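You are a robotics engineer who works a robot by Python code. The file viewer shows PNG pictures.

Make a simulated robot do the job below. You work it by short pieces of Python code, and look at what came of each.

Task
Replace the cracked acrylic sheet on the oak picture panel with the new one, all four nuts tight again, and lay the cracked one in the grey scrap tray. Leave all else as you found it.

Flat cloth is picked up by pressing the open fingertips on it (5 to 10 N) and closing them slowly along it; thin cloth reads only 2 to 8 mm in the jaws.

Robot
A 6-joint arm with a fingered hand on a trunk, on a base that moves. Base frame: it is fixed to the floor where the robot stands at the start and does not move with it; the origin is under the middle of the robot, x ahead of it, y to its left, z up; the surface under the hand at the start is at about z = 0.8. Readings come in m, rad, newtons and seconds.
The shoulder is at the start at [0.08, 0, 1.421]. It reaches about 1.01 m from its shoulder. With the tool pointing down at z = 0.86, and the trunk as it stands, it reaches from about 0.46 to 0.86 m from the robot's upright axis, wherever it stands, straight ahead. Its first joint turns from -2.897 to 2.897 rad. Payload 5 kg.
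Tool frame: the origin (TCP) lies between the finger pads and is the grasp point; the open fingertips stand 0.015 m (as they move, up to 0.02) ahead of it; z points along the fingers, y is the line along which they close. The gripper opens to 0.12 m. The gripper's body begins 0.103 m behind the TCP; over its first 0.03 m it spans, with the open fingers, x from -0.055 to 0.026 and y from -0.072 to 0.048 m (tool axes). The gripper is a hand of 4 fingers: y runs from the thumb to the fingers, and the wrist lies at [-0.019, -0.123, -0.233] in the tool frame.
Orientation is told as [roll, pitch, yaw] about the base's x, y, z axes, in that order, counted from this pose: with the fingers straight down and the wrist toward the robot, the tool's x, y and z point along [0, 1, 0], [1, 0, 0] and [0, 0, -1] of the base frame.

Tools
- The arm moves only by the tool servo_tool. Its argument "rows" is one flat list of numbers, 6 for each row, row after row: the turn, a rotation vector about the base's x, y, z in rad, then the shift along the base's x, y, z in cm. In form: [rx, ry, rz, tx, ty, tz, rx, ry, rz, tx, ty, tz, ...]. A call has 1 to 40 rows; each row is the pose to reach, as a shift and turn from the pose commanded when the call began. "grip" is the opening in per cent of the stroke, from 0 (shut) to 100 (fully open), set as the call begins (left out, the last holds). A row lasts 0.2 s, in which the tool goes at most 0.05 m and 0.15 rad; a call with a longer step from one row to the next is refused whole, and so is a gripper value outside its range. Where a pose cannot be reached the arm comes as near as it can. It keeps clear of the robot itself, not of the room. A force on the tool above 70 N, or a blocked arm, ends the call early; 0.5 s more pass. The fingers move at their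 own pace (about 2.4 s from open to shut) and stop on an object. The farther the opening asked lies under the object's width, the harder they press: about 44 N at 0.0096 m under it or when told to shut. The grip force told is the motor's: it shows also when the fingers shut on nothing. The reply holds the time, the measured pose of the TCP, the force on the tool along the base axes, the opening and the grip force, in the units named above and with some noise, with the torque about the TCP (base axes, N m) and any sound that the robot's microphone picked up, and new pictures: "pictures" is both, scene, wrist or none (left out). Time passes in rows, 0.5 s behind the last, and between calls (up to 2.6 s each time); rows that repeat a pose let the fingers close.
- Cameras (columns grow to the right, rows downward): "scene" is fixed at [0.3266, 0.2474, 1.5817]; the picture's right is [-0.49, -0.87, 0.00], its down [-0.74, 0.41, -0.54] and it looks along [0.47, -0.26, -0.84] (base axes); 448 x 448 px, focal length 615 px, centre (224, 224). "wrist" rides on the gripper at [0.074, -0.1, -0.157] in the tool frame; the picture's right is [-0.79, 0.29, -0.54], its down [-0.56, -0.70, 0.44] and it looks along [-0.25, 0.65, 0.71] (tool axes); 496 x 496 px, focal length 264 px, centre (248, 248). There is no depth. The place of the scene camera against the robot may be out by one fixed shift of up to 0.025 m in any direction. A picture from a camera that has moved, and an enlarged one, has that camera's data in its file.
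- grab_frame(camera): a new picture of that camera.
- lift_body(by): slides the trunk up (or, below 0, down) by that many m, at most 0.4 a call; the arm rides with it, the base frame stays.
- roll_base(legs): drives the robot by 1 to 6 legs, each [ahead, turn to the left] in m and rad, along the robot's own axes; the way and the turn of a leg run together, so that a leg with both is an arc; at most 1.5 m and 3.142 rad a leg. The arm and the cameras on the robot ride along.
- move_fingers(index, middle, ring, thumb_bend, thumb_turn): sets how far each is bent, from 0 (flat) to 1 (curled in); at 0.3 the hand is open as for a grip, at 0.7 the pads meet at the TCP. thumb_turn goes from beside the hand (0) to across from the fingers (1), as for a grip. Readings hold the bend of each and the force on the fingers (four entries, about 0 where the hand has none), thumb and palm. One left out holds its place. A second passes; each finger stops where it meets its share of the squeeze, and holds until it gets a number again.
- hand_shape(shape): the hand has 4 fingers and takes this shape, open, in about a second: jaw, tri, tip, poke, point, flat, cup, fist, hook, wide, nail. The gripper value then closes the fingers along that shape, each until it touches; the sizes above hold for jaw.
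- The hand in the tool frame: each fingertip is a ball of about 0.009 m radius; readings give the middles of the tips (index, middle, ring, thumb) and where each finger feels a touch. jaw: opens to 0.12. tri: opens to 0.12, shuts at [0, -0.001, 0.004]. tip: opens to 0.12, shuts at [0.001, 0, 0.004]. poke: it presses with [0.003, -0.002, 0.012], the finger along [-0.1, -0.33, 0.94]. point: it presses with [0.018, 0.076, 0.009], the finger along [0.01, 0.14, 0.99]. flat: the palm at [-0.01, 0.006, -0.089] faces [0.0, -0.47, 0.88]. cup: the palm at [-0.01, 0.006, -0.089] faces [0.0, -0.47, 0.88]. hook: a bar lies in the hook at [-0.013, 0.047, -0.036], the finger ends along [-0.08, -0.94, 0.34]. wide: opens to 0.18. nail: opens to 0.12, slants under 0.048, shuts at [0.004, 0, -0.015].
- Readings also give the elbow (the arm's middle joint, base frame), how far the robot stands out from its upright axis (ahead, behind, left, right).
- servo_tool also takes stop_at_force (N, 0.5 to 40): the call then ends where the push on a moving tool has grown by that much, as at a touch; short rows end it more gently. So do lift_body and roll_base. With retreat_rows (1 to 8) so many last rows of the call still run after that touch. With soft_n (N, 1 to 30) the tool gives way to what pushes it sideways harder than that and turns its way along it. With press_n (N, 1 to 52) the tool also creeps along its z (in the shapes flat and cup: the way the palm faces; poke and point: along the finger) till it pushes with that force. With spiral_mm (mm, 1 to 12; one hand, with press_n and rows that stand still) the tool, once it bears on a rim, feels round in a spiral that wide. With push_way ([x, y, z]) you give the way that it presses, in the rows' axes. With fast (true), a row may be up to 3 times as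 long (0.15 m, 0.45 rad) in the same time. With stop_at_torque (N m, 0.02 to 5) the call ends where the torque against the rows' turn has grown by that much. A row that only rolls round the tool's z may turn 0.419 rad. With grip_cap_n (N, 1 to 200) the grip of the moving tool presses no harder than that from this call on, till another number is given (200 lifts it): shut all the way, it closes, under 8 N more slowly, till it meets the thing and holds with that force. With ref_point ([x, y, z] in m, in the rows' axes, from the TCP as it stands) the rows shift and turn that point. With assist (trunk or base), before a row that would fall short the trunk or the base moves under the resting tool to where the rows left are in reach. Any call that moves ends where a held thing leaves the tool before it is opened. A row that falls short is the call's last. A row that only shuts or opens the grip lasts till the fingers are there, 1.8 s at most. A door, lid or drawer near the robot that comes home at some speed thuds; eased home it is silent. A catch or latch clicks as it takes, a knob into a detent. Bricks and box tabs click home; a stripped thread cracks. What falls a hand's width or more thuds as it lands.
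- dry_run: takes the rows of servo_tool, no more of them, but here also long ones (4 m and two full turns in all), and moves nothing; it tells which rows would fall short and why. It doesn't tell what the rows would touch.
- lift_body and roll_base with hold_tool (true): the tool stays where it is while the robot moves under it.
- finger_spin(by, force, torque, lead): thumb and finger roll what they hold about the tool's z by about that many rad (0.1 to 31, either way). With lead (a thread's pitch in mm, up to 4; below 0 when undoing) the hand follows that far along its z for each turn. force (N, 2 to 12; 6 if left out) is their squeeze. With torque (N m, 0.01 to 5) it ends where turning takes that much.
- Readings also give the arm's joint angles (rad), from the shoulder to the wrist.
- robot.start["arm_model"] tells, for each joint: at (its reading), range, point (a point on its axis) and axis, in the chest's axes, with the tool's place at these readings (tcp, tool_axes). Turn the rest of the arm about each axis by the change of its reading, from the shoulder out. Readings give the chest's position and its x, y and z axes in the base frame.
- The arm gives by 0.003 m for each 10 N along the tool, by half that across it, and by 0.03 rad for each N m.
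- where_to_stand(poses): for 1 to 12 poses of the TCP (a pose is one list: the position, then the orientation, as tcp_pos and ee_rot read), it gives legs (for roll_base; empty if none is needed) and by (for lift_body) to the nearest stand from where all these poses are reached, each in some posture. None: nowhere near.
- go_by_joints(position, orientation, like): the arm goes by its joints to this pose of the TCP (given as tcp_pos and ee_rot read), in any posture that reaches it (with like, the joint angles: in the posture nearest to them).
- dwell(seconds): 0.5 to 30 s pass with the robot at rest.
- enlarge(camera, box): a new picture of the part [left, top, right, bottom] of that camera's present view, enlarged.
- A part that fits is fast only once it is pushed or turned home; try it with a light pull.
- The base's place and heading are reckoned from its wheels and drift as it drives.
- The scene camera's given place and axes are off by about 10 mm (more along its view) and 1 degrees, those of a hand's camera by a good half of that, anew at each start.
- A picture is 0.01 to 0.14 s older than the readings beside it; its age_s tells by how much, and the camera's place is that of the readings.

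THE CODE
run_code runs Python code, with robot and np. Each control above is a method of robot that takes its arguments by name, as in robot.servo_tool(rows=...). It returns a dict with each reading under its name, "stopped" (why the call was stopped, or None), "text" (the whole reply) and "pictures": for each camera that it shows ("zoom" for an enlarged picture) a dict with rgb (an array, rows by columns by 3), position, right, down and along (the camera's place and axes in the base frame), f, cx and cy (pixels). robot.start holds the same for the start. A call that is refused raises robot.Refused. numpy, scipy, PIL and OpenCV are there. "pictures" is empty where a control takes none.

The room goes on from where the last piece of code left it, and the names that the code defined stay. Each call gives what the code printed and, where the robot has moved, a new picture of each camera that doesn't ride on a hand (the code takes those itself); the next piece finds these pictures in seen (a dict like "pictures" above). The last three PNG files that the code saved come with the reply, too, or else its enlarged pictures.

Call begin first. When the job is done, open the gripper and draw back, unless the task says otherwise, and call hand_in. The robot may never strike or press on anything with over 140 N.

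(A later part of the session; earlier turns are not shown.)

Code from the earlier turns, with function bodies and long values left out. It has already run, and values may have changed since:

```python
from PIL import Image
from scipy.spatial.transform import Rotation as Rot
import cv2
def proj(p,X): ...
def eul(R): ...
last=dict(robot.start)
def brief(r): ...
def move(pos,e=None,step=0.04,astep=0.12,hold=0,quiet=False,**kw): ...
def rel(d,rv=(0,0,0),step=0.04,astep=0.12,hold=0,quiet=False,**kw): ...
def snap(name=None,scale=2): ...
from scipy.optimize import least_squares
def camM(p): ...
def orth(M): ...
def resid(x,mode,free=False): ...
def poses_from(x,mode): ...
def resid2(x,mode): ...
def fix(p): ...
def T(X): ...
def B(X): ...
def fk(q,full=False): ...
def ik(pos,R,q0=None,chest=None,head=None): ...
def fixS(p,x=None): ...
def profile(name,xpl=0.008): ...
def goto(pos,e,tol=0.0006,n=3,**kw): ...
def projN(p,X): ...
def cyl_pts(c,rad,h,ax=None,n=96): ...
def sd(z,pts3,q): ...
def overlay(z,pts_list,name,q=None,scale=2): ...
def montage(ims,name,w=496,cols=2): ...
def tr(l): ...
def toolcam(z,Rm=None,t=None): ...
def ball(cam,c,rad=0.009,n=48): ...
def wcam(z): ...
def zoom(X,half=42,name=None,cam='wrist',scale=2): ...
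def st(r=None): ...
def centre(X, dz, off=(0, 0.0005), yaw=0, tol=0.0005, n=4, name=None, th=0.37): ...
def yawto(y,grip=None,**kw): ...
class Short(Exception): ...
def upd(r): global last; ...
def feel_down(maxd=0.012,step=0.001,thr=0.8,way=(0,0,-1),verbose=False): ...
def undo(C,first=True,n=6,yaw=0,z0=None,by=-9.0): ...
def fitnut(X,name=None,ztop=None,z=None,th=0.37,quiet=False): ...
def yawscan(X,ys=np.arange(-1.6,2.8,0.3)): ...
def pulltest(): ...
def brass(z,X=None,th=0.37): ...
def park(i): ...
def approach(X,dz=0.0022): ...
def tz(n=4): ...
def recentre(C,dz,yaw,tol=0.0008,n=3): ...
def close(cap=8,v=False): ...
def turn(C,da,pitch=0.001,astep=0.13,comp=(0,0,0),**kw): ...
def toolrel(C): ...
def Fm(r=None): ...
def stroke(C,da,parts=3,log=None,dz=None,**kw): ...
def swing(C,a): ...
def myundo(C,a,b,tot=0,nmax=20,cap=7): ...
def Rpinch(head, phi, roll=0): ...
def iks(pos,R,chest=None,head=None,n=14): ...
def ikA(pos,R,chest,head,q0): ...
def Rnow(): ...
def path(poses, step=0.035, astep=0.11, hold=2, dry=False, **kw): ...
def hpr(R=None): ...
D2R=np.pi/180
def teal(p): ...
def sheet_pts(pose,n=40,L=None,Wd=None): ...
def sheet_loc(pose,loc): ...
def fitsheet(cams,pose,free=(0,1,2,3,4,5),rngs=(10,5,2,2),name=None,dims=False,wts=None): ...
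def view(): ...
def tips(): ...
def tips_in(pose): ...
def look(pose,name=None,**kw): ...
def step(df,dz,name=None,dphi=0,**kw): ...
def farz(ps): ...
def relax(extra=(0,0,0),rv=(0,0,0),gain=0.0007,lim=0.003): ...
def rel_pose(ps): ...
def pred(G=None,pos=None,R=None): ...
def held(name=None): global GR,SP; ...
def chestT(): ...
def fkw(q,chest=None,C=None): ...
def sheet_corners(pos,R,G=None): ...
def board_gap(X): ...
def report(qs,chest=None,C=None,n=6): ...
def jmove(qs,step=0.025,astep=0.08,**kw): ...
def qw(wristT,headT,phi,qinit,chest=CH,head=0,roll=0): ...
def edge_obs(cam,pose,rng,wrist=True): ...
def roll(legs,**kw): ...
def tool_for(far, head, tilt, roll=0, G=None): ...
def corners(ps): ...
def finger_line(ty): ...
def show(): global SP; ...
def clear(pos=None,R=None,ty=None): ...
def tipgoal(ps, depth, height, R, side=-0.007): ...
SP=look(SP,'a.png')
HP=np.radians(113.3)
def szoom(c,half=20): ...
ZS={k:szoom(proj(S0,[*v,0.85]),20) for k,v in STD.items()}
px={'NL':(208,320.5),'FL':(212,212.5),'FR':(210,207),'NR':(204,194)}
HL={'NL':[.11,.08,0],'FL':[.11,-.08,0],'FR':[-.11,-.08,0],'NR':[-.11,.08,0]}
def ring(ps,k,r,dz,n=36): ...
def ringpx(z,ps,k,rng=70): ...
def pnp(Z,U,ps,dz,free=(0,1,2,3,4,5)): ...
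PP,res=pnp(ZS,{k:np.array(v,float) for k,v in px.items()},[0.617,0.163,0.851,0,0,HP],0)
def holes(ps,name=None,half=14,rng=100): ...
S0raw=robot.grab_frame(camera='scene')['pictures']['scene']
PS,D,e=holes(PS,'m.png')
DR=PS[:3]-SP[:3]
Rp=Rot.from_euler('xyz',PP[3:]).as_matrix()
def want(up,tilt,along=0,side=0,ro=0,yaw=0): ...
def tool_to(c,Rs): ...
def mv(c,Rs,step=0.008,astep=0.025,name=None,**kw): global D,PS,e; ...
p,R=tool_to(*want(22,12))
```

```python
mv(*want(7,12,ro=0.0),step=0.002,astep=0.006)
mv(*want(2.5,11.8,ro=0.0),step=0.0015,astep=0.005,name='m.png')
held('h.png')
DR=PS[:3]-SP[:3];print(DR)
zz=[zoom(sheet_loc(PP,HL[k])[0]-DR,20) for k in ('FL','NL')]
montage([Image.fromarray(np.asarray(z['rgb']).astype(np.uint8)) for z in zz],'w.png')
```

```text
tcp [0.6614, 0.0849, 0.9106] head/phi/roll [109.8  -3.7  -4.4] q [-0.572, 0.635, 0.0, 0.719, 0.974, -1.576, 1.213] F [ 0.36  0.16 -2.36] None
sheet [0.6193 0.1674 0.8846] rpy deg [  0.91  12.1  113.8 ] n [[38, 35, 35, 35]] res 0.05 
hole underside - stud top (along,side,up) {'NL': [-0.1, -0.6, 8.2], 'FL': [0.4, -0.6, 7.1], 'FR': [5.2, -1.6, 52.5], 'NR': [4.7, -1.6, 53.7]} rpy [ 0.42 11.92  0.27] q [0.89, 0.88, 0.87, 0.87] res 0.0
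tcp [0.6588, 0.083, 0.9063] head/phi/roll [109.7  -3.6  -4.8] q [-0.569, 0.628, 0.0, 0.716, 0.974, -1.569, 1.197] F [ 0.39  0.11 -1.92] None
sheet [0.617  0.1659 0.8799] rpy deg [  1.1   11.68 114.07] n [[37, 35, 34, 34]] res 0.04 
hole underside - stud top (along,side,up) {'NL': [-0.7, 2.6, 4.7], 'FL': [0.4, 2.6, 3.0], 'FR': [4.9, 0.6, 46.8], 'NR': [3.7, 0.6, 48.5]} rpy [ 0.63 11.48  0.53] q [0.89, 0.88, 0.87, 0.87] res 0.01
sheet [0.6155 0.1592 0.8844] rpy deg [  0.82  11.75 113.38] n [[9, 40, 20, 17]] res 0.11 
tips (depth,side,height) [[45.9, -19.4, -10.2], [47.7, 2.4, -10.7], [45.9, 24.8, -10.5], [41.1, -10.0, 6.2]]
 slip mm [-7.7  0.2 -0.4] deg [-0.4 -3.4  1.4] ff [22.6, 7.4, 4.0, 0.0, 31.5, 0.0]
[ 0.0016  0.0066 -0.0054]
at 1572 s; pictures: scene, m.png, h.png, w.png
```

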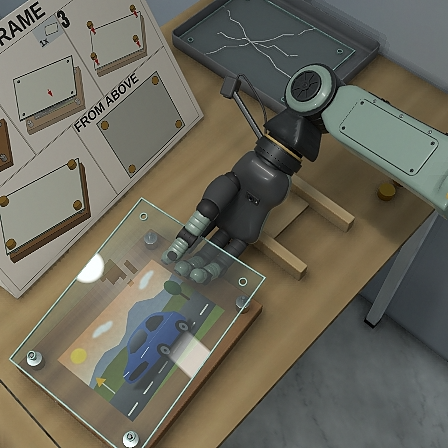

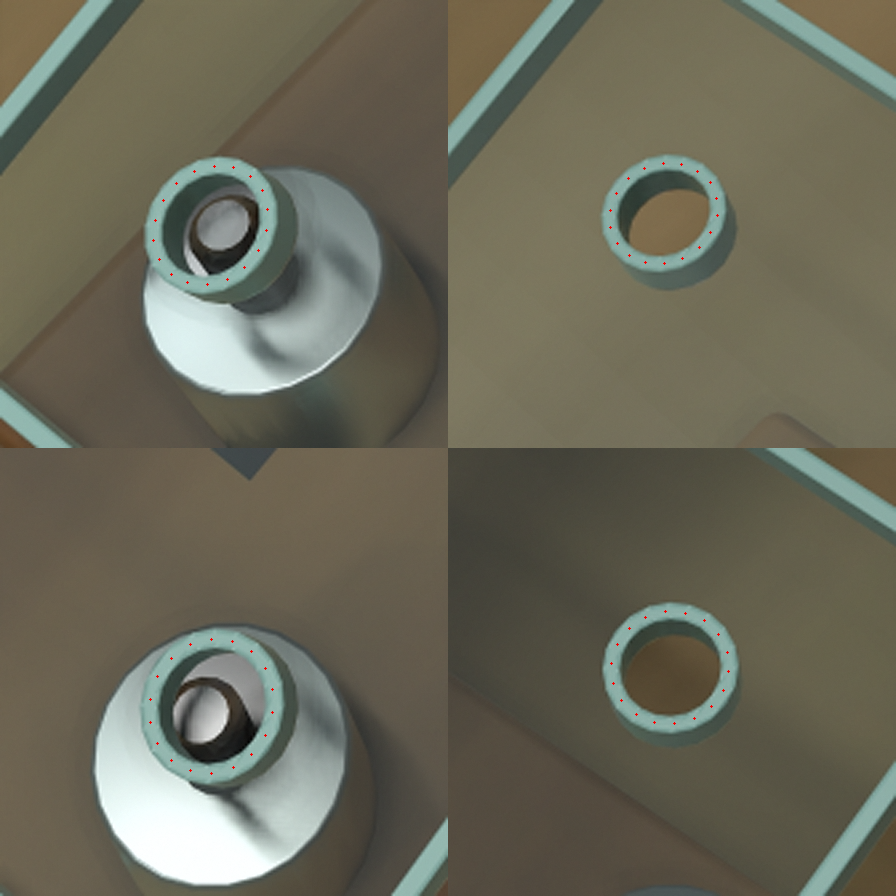

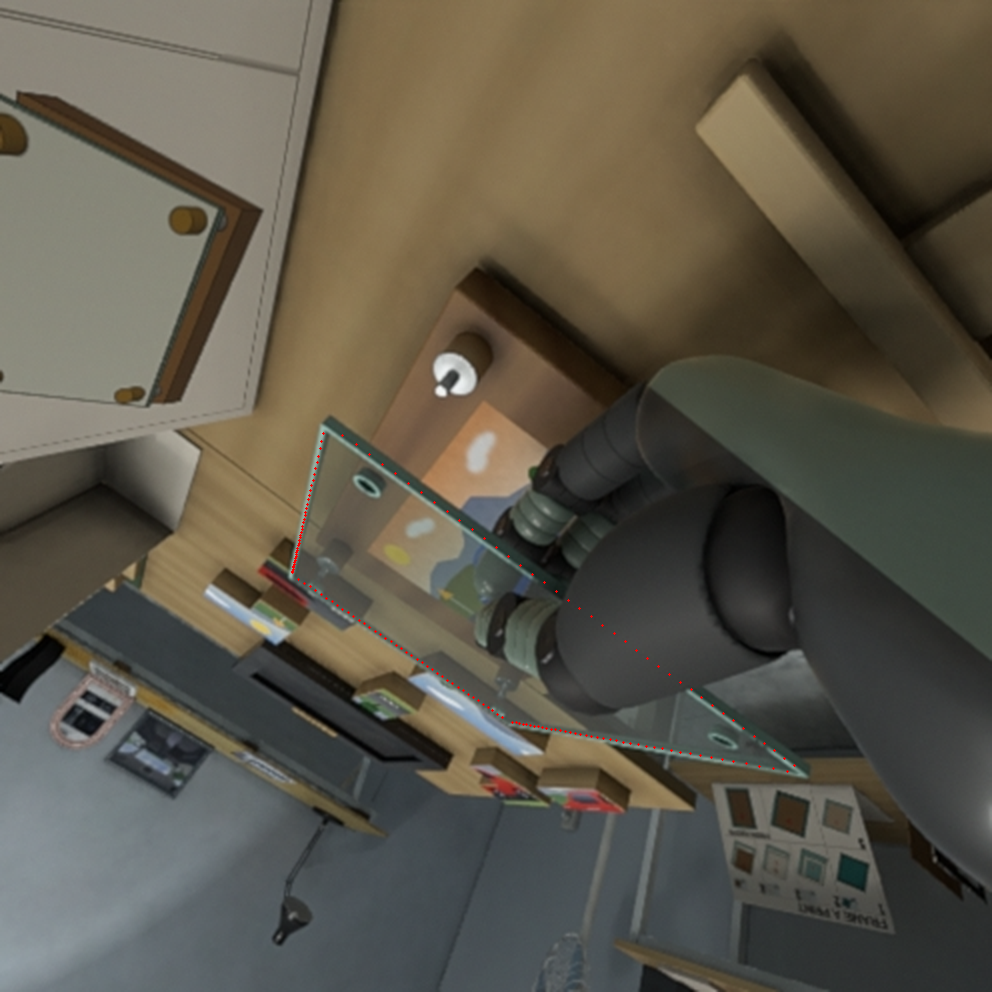

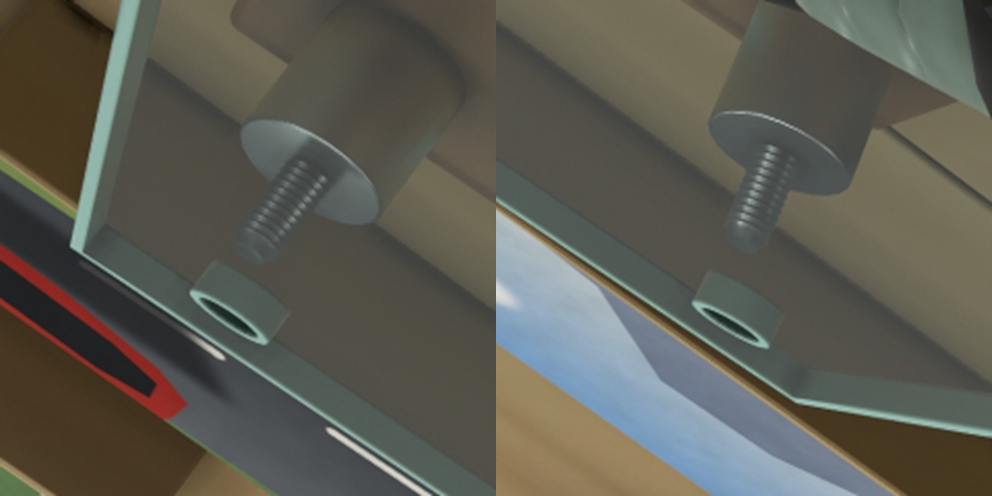

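```python
def sh(a,s,u,name=None,rv=(0,0,0),**kw):
    global PS,D,e
    d=Rp@np.array([a,s,u])/1000
    rel(d,rv,step=0.0012,astep=0.01,hold=3,quiet=True,**kw)
    f=Fm()@Rp;print('F(al,side,up)',f.round(2),last['wrist_torque'],last['tcp_pos'],hpr(),last['finger forces'])
    g=PS.copy();g[:3]+=d*[1,1,0.7]
    PS,D,e=holes(g,name)
def wz(name='w.png',ks=('FL','NL'),half=20):
    zz=[zoom(sheet_loc(PP,HL[k])[0]-DR,half) for k in ks]
    montage([Image.fromarray(np.asarray(z['rgb']).astype(np.uint8)) for z in zz],name)
sh(0,-2.0,-1)
```

```text
F(al,side,up) [ 0.04 -0.11 -2.1 ] [-0.17, -0.1, -0.02] [0.6603, 0.0839, 0.9038] [109.7  -3.6  -4.8] [22.5, 7.3, 3.9, 0.0, 31.6, 0.0]
hole underside - stud top (along,side,up) {'NL': [-0.7, 0.4, 3.0], 'FL': [0.5, 0.4, 1.2], 'FR': [5.0, -1.8, 45.2], 'NR': [3.7, -1.8, 47.0]} rpy [ 0.65 11.53  0.58] q [0.89, 0.88, 0.87, 0.87] res 0.0
at 1573 s; pictures: scene, 1443_zoom.png, 1444_zoom.png, 1445_zoom.png
```

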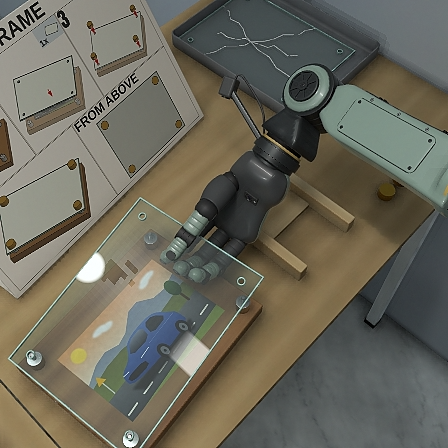

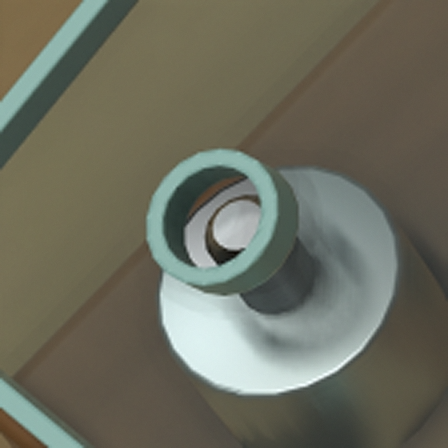

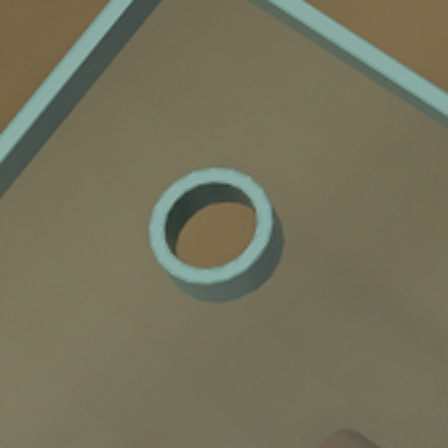

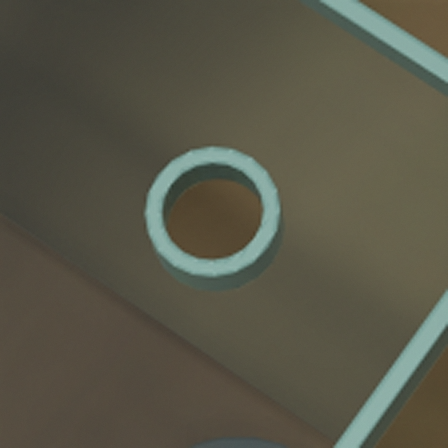

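```python
sh(0,0,-2.5)
sh(0,0,-2.5,'m.png');wz()
```

```text
F(al,side,up) [ 0.    0.07 -2.22] [-0.22, -0.12, 0.02] [0.6603, 0.0848, 0.9025] [110.   -3.6  -4.9] [22.6, 7.3, 3.8, 0.1, 31.5, 0.0]
hole underside - stud top (along,side,up) {'NL': [-0.5, 0.8, 0.3], 'FL': [0.8, 0.8, -1.5], 'FR': [5.2, -1.4, 42.4], 'NR': [4.0, -1.4, 44.3]} rpy [ 0.69 11.53  0.59] q [0.89, 0.88, 0.86, 0.87] res 0.0
F(al,side,up) [ 0.16  0.11 -2.43] [-0.19, -0.13, -0.01] [0.6612, 0.0832, 0.8995] [109.9  -3.6  -4.8] [22.6, 7.3, 3.9, 0.0, 31.5, 0.0]
hole underside - stud top (along,side,up) {'NL': [-0.3, 0.6, -1.9], 'FL': [0.6, 0.6, -3.6], 'FR': [4.9, -1.1, 39.7], 'NR': [4.0, -1.1, 41.5]} rpy [ 0.64 11.36  0.45] q [0.9, 0.88, 0.87, 0.87] res 0.01
at 1576 s; pictures: scene, m.png, w.png
```

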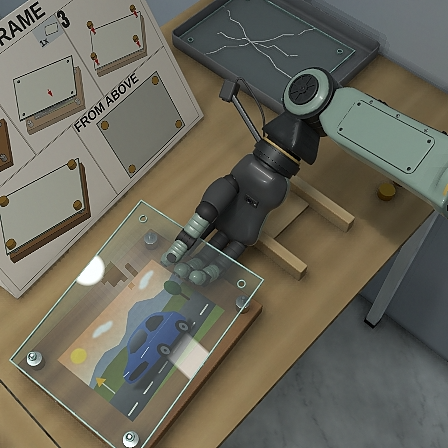

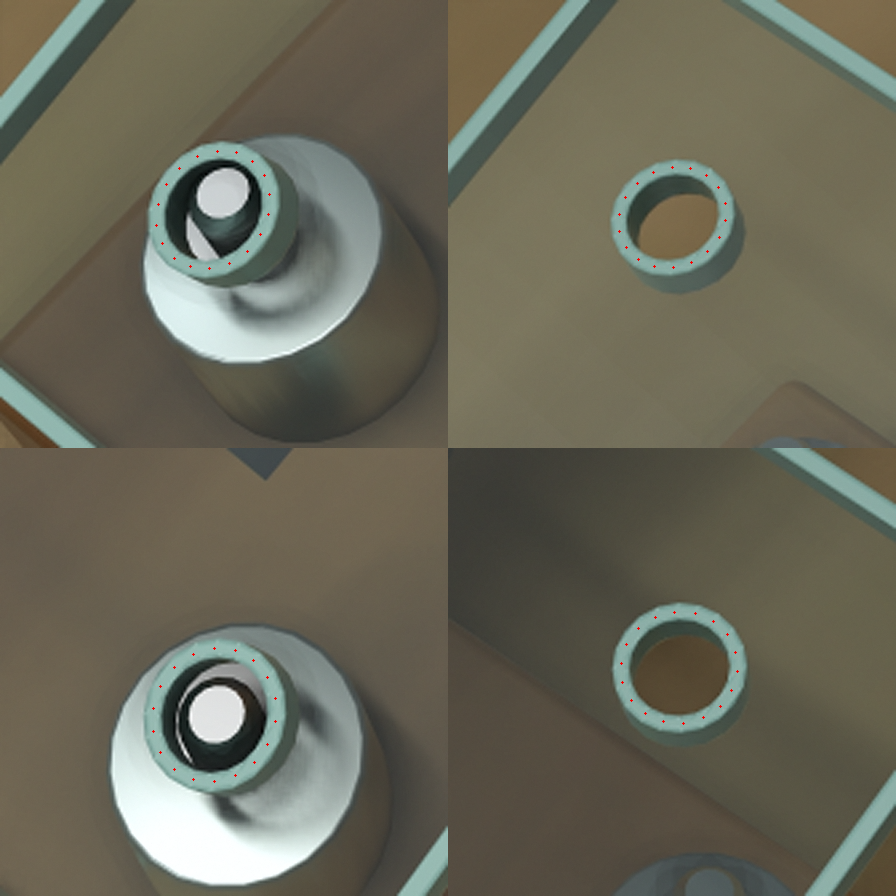

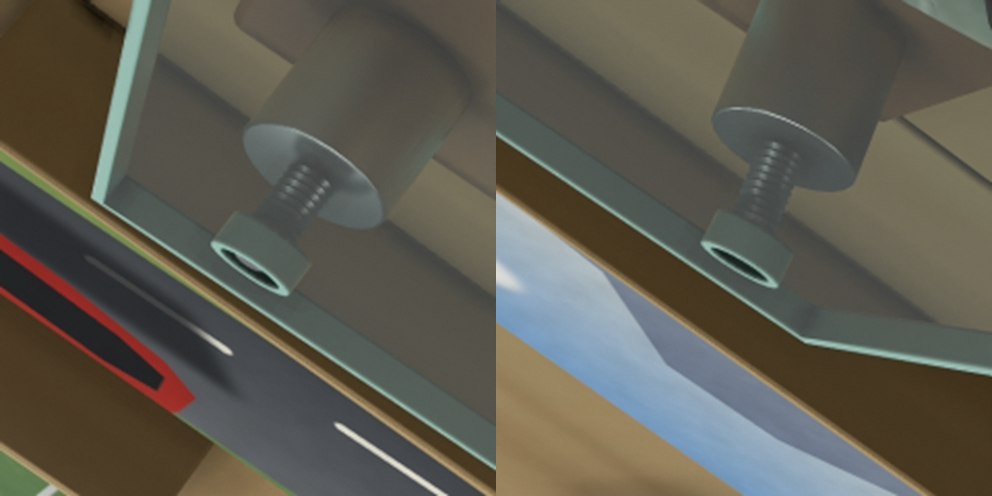

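```python
pv=Rp[:,1]   # pitch-down axis
sh(0.5,0,-0.5,rv=pv*1.0*D2R)
sh(0.7,0,-0.5,rv=pv*1.0*D2R)
sh(0.5,0,-0.5,'m.png',rv=pv*1.0*D2R);wz()
```

```text
F(al,side,up) [-1.88  0.59 -1.59] [-0.18, -0.09, -0.07] [0.6607, 0.0832, 0.8993] [109.7  -3.1  -5. ] [22.2, 7.2, 3.6, 0.1, 30.8, 0.0]
hole underside - stud top (along,side,up) {'NL': [0.1, 0.6, -1.3], 'FL': [0.6, 0.6, -3.6], 'FR': [4.8, -0.7, 38.9], 'NR': [4.3, -0.7, 41.2]} rpy [ 0.83 11.14  0.33] q [0.9, 0.88, 0.86, 0.87] res 0.01
F(al,side,up) [-2.35  0.74 -1.26] [-0.12, -0.17, -0.09] [0.6607, 0.0834, 0.899] [110.   -1.9  -4.9] [22.1, 7.0, 3.6, 0.1, 30.6, 0.0]
hole underside - stud top (along,side,up) {'NL': [0.4, 0.3, -1.1], 'FL': [0.6, 0.3, -3.9], 'FR': [4.7, -0.6, 38.4], 'NR': [4.6, -0.7, 41.2]} rpy [ 1.03 11.08  0.25] q [0.9, 0.89, 0.87, 0.87] res 0.01
F(al,side,up) [-3.83  1.52 -1.29] [-0.12, -0.16, -0.06] [0.6597, 0.0835, 0.8983] [109.7  -0.7  -5.1] [22.0, 6.8, 3.7, 0.0, 30.6, 0.0]
hole underside - stud top (along,side,up) {'NL': [0.6, -0.0, -1.4], 'FL': [0.6, 0.0, -4.0], 'FR': [4.6, -0.6, 37.9], 'NR': [4.7, -0.7, 40.5]} rpy [ 0.95 10.98  0.17] q [0.89, 0.88, 0.86, 0.87] res 0.0
at 1579 s; pictures: scene, m.png, w.png
```

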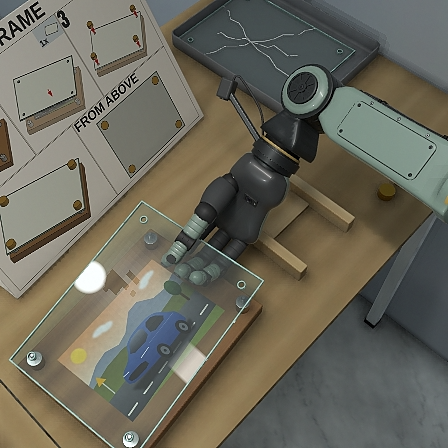

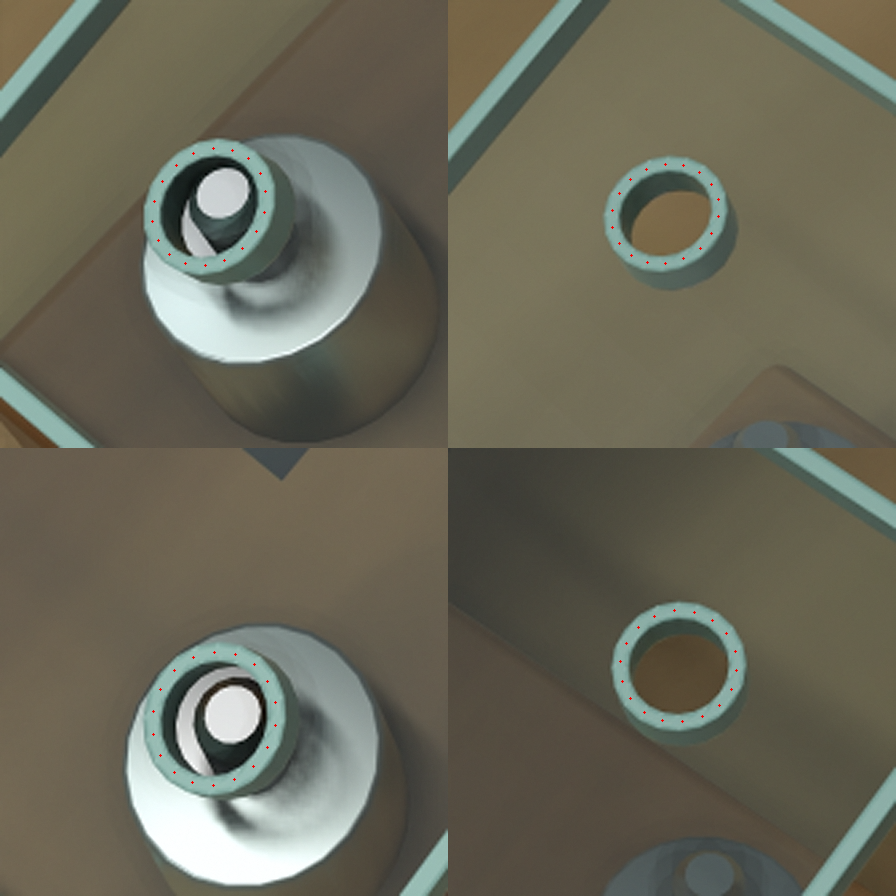

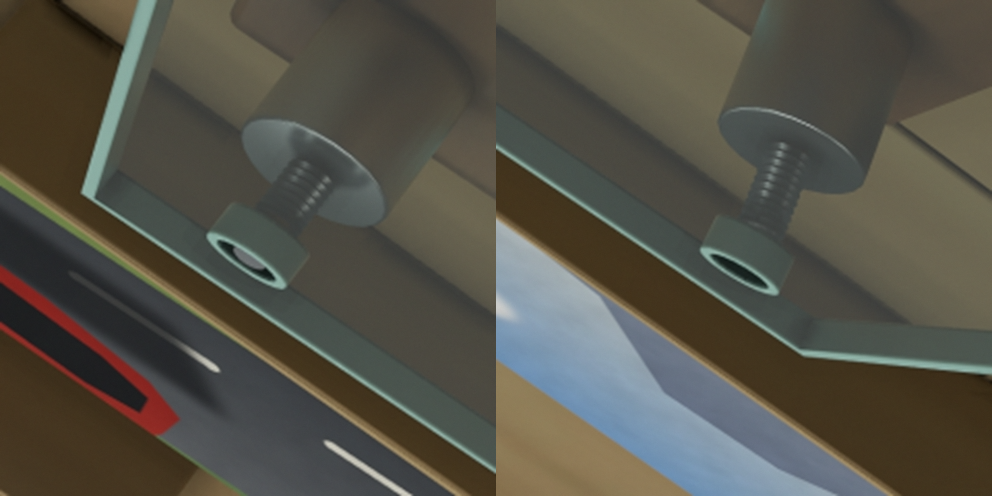

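```python
for i in range(4):
    f=Fm()@Rp
    if abs(f[0])<0.6 and i>0: break
    sh(float(np.clip(0.35*f[0],-1.0,1.0)),float(np.clip(0.3*f[1],-0.5,0.5)),0,'m.png')
wz()
```

```text
F(al,side,up) [-0.86  0.34 -1.82] [-0.18, -0.13, -0.1] [0.661, 0.0852, 0.8975] [109.7  -0.6  -5.1] [22.4, 6.9, 3.4, 0.1, 30.6, 0.0]
hole underside - stud top (along,side,up) {'NL': [-0.5, 0.9, -5.7], 'FL': [0.2, 1.0, -9.9], 'FR': [5.2, -1.1, 37.0], 'NR': [4.6, -1.2, 41.2]} rpy [ 1.53 12.3   0.55] q [0.9, 0.56, 0.86, 0.87] res 0.01
F(al,side,up) [-0.61  0.06 -2.31] [-0.17, -0.14, -0.01] [0.6611, 0.0851, 0.8974] [109.7  -0.6  -5.1] [22.3, 7.0, 3.4, 0.0, 30.4, 0.0]
hole underside - stud top (along,side,up) {'NL': [-0.5, 0.9, -5.7], 'FL': [0.2, 1.0, -9.9], 'FR': [5.2, -1.2, 36.8], 'NR': [4.5, -1.3, 41.0]} rpy [ 1.54 12.26  0.58] q [0.9, 0.57, 0.87, 0.87] res 0.02
F(al,side,up) [-0.64 -0.39 -2.24] [-0.17, -0.13, -0.04] [0.6611, 0.0851, 0.8974] [109.7  -0.6  -4.9] [22.3, 7.0, 3.4, 0.1, 30.4, 0.1]
hole underside - stud top (along,side,up) {'NL': [-0.6, 0.9, -5.7], 'FL': [0.2, 1.0, -9.9], 'FR': [5.2, -1.3, 36.8], 'NR': [4.5, -1.3, 41.1]} rpy [ 1.54 12.26  0.59] q [0.9, 0.57, 0.86, 0.87] res 0.01
F(al,side,up) [-0.44 -0.3  -2.04] [-0.16, -0.12, -0.06] [0.6611, 0.0851, 0.8974] [109.7  -0.6  -4.9] [22.3, 7.0, 3.4, 0.1, 30.2, 0.1]
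hole underside - stud top (along,side,up) {'NL': [-0.6, 0.9, -5.7], 'FL': [0.2, 1.0, -9.9], 'FR': [5.2, -1.2, 36.8], 'NR': [4.5, -1.3, 41.0]} rpy [ 1.54 12.26  0.59] q [0.9, 0.57, 0.87, 0.87] res 0.01
at 1583 s; pictures: scene, m.png, w.png
```

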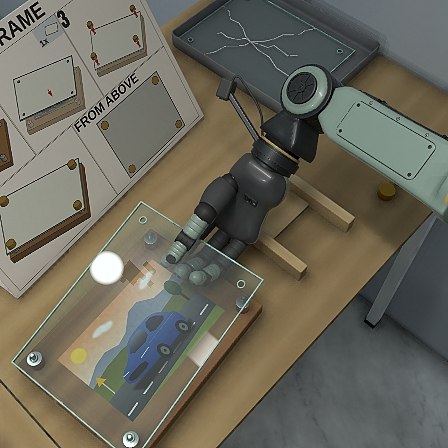

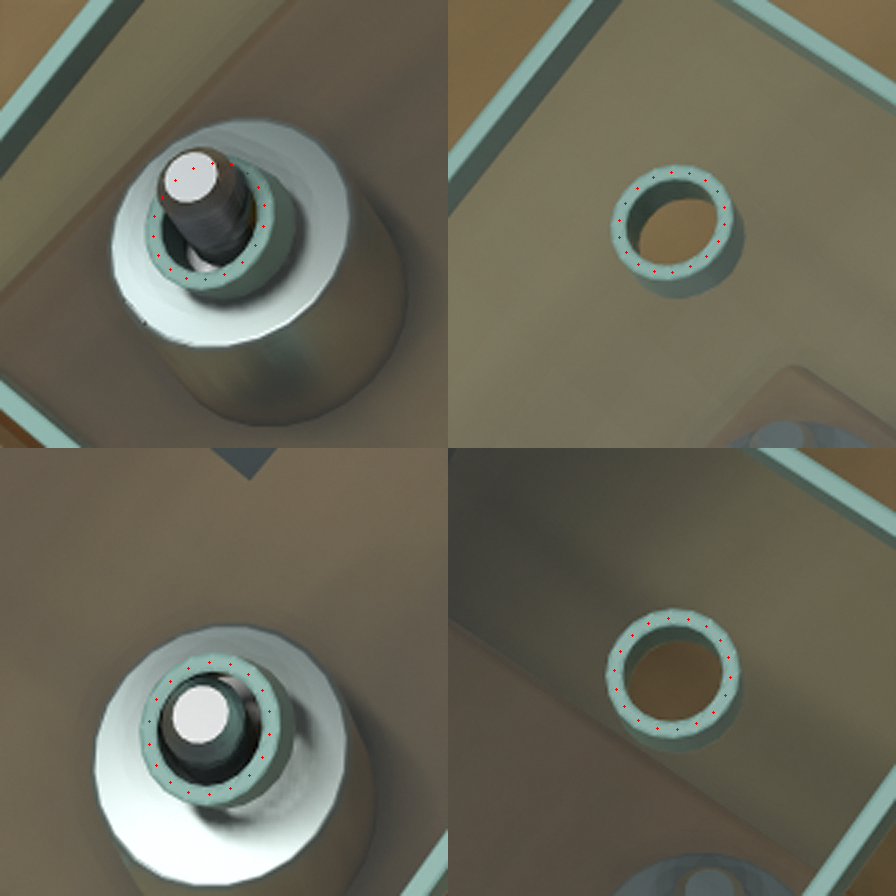

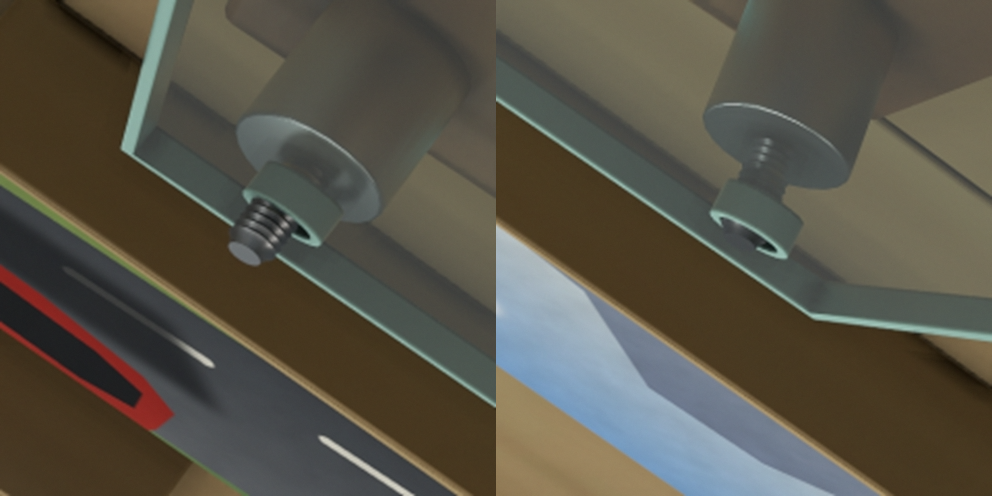

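```python
def rl(a=0,s=0,u=0,dphi=0,dro=0,name=None,g=0.3,**kw):
    f=Fm()@Rp
    sh(a+float(np.clip(g*f[0],-1.0,1.0)),s+float(np.clip(g*f[1],-0.7,0.7)),u,name,rv=pv*dphi*D2R+Rp[:,0]*dro*D2R,**kw)
rl(dphi=1.5,dro=-1)
rl(dphi=2,u=-0.5)
rl(dphi=2.5,u=-0.5,name='m.png');wz()
```

```text
F(al,side,up) [ 0.41  0.67 -2.57] [-0.16, -0.1, -0.05] [0.6602, 0.0838, 0.898] [109.7   0.5  -5.9] [22.4, 6.5, 3.2, 0.0, 30.0, 0.1]
hole underside - stud top (along,side,up) {'NL': [-0.9, 0.7, -6.7], 'FL': [0.1, 0.7, -9.4], 'FR': [5.4, -1.5, 38.4], 'NR': [4.4, -1.5, 41.1]} rpy [ 1.01 12.56  0.59] q [0.9, 0.57, 0.87, 0.87] res 0.01
F(al,side,up) [ 0.98  0.14 -1.95] [-0.08, -0.06, -0.04] [0.6601, 0.0841, 0.8973] [109.7   2.5  -6.4] [22.3, 6.1, 3.0, 0.0, 29.5, 0.1]
hole underside - stud top (along,side,up) {'NL': [-0.9, 0.7, -6.9], 'FL': [-0.3, 0.7, -9.8], 'FR': [4.8, -0.8, 37.5], 'NR': [4.2, -0.9, 40.4]} rpy [ 1.04 12.41  0.42] q [0.9, 0.59, 0.87, 0.87] res 0.01
F(al,side,up) [ 0.35 -0.57 -1.8 ] [-0.14, -0.08, 0.01] [0.6605, 0.0841, 0.8968] [109.9   5.1  -6.4] [22.6, 9.0, 0.7, 0.1, 30.4, 0.0]
hole underside - stud top (along,side,up) {'NL': [1.0, -1.1, 4.5], 'FL': [-1.0, -0.5, -9.8], 'FR': [2.6, -1.3, 30.1], 'NR': [4.7, -2.0, 44.4]} rpy [ 5.22 10.45  0.22] q [0.89, 0.65, 0.86, 0.87] res 0.01
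at 1588 s; pictures: scene, m.png, w.png
```

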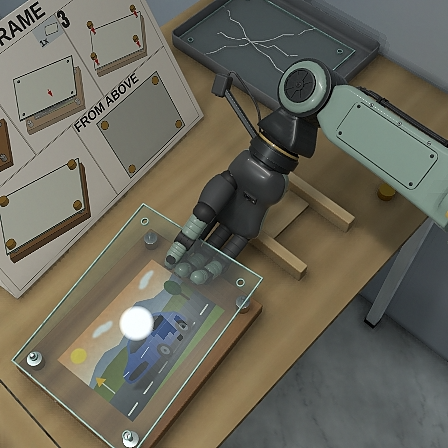

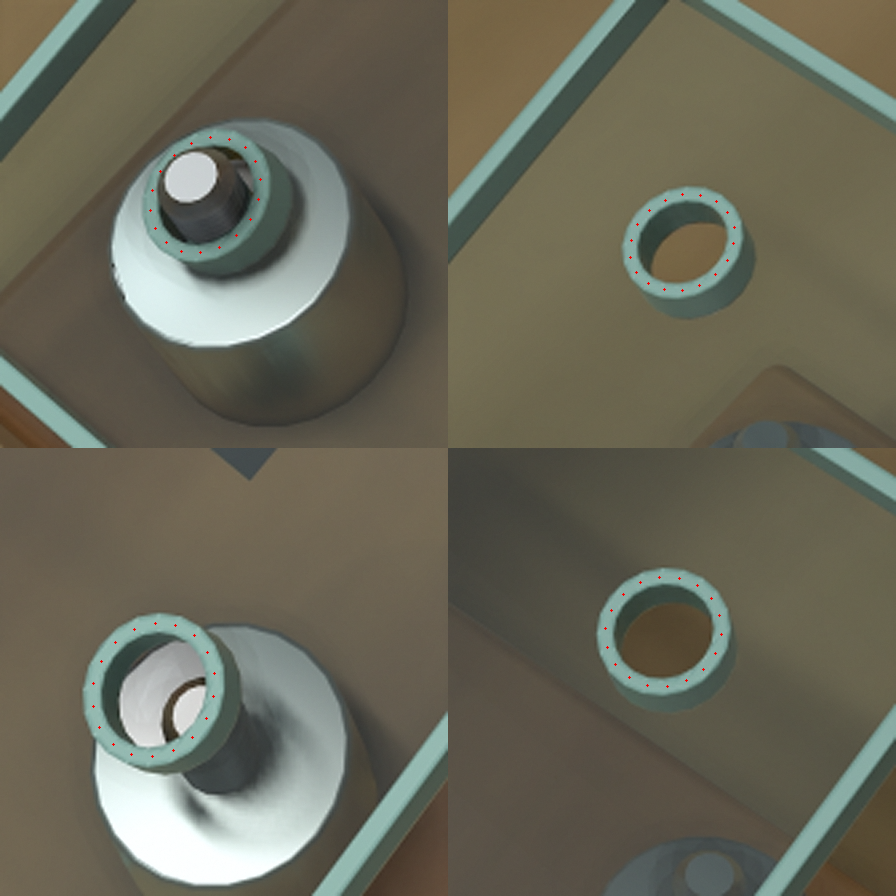

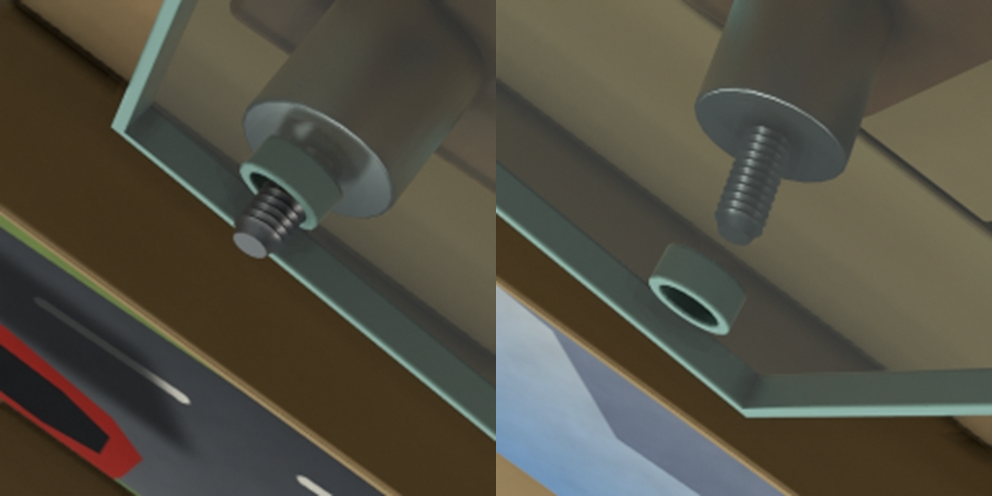

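```python
rl(dphi=-1.0,dro=-0.7)
rl(dphi=-0.7,dro=-0.7,name='m.png');wz()
```

```text
F(al,side,up) [ 0.1  -0.05 -2.49] [-0.18, -0.08, 0.02] [0.6596, 0.0833, 0.8978] [110.    4.   -6.9] [23.7, 8.4, 2.0, 0.0, 31.8, 0.0]
hole underside - stud top (along,side,up) {'NL': [-0.7, 0.3, 3.0], 'FL': [-1.0, 0.8, -9.7], 'FR': [2.8, -2.1, 31.1], 'NR': [3.1, -2.6, 43.9]} rpy [ 4.64 10.69  0.75] q [0.89, 0.65, 0.86, 0.87] res 0.01
F(al,side,up) [ 0.29  0.13 -1.93] [-0.15, -0.06, 0.07] [0.6599, 0.0837, 0.8977] [109.6   3.4  -7.7] [22.4, 9.1, 1.0, 0.0, 29.9, 0.1]
hole underside - stud top (along,side,up) {'NL': [-0.1, -1.3, 3.0], 'FL': [-0.9, -0.7, -9.8], 'FR': [2.9, -2.9, 31.1], 'NR': [3.8, -3.4, 43.9]} rpy [ 4.68 10.73  0.56] q [0.89, 0.65, 0.86, 0.87] res 0.01
at 1591 s; pictures: scene, m.png, w.png
```

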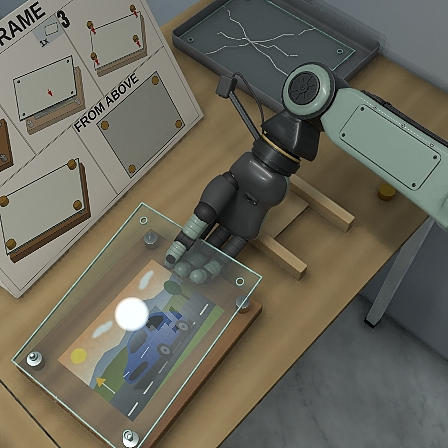

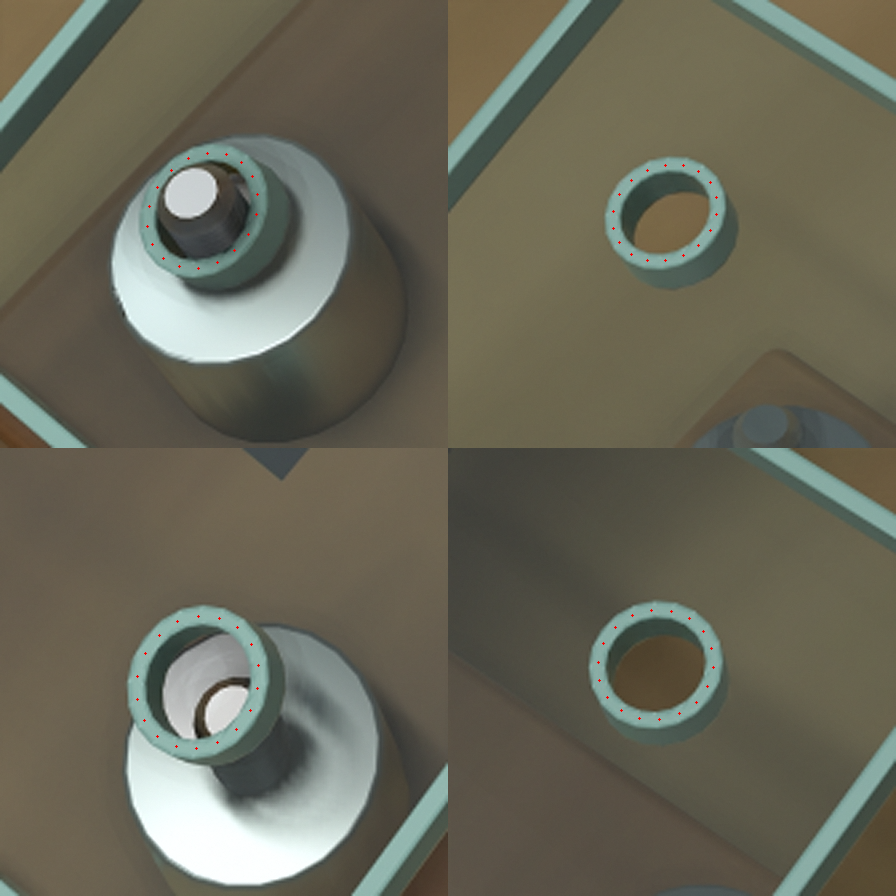

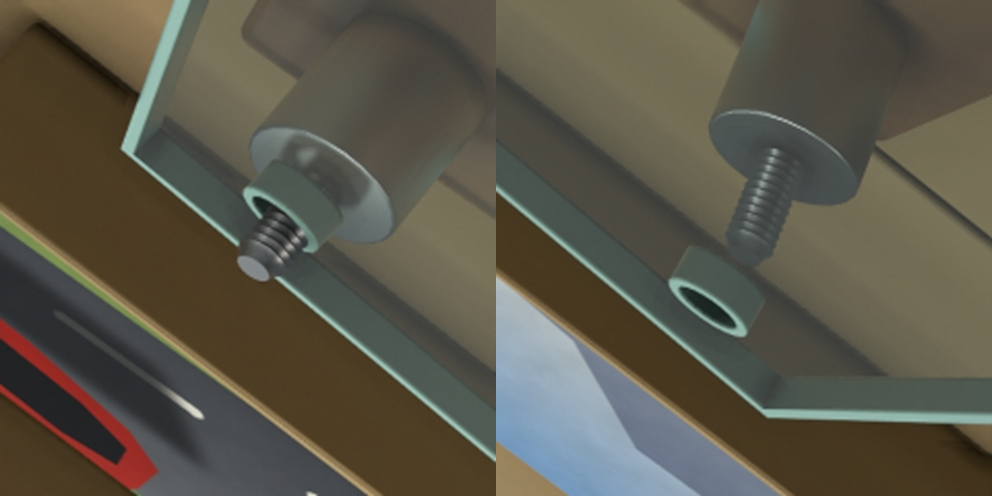

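```python
for cap in (28,18):
    sh(0,0.3,0,'m.png',grip=0,grip_cap_n=cap);print(last['width'],last['grip_force'])
wz()
```

```text
F(al,side,up) [ 0.64  1.08 -2.51] [-0.15, 0.01, 0.06] [0.659, 0.0841, 0.8984] [109.7   3.3  -7.5] [18.3, 5.3, 0.8, 0.1, 22.4, 0.0]
hole underside - stud top (along,side,up) {'NL': [-0.9, -1.1, -4.0], 'FL': [0.2, -1.0, -6.8], 'FR': [4.5, -3.3, 36.3], 'NR': [3.4, -3.3, 39.0]} rpy [ 1.   11.29  0.6 ] q [0.89, 0.79, 0.86, 0.87] res 0.01
0.0087 28.3
F(al,side,up) [ 0.82  0.85 -1.88] [-0.09, 0.04, 0.01] [0.6589, 0.0843, 0.8989] [109.5   3.2  -7.6] [10.4, 3.5, 0.5, 0.1, 12.7, 0.1]
hole underside - stud top (along,side,up) {'NL': [-0.9, -1.1, -7.9], 'FL': [0.2, -1.1, -6.5], 'FR': [5.0, -2.2, 39.3], 'NR': [3.9, -2.2, 37.9]} rpy [-0.52 12.01  0.28] q [0.81, 0.82, 0.86, 0.87] res 0.01
0.0095 18.1
at 1593 s; pictures: scene, m.png, w.png
```

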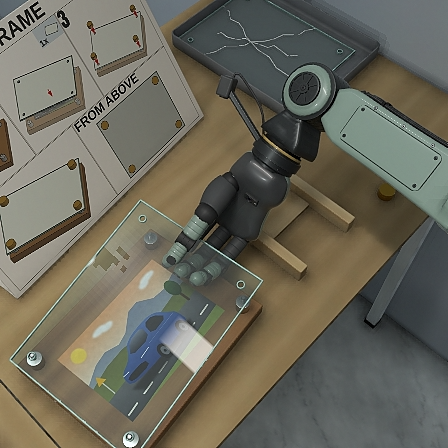

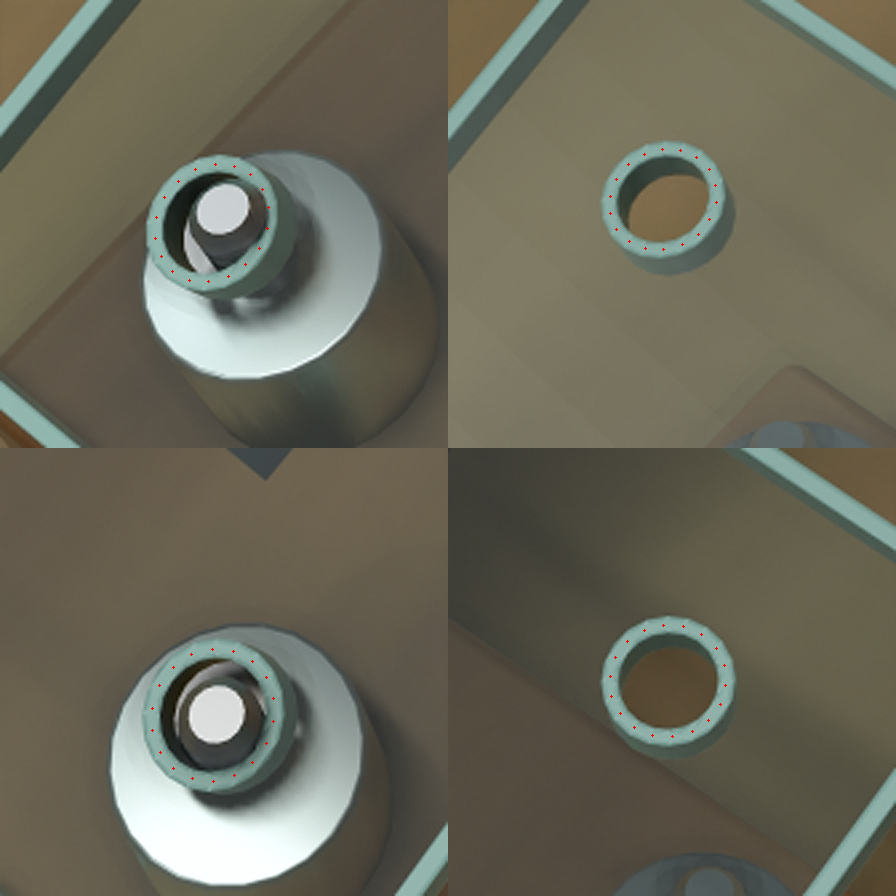

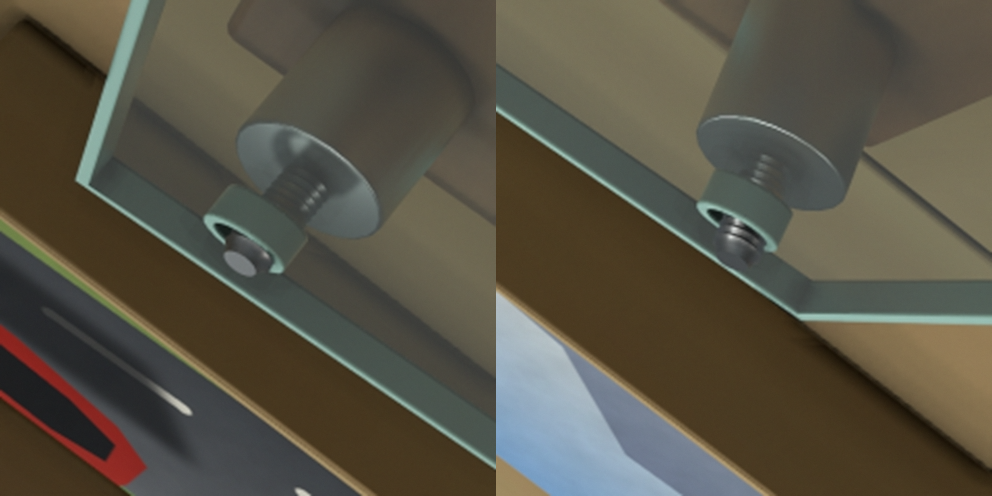

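```python
for cap in (11,6):
    rl(name='m.png',grip=0,grip_cap_n=cap,dro=0.7,g=0.5);print(last['width'],last['grip_force'])
wz()
```

```text
F(al,side,up) [-0.15  0.18 -1.16] [-0.05, 0.0, 0.03] [0.6589, 0.085, 0.8969] [109.4   3.2  -6.9] [6.0, 1.3, 0.7, 0.0, 6.6, 0.0]
hole underside - stud top (along,side,up) {'NL': [-0.1, -1.1, -10.3], 'FL': [0.1, -1.1, -9.9], 'FR': [5.5, -1.4, 38.4], 'NR': [5.2, -1.4, 38.0]} rpy [-0.14 12.68  0.06] q [0.63, 0.56, 0.87, 0.87] res 0.01
0.009 11.2
F(al,side,up) [-0.39  0.22 -1.39] [-0.02, 0.03, 0.02] [0.6594, 0.0847, 0.8963] [109.5   3.6  -6.3] [3.2, 0.7, 0.2, 0.0, 2.6, 0.0]
hole underside - stud top (along,side,up) {'NL': [0.2, -1.1, -10.4], 'FL': [0.1, -1.1, -9.9], 'FR': [5.4, -0.9, 38.0], 'NR': [5.5, -0.9, 37.6]} rpy [-0.16 12.59 -0.05] q [0.63, 0.56, 0.87, 0.87] res 0.01
0.0083 6.4
at 1595 s; pictures: scene, m.png, w.png
```

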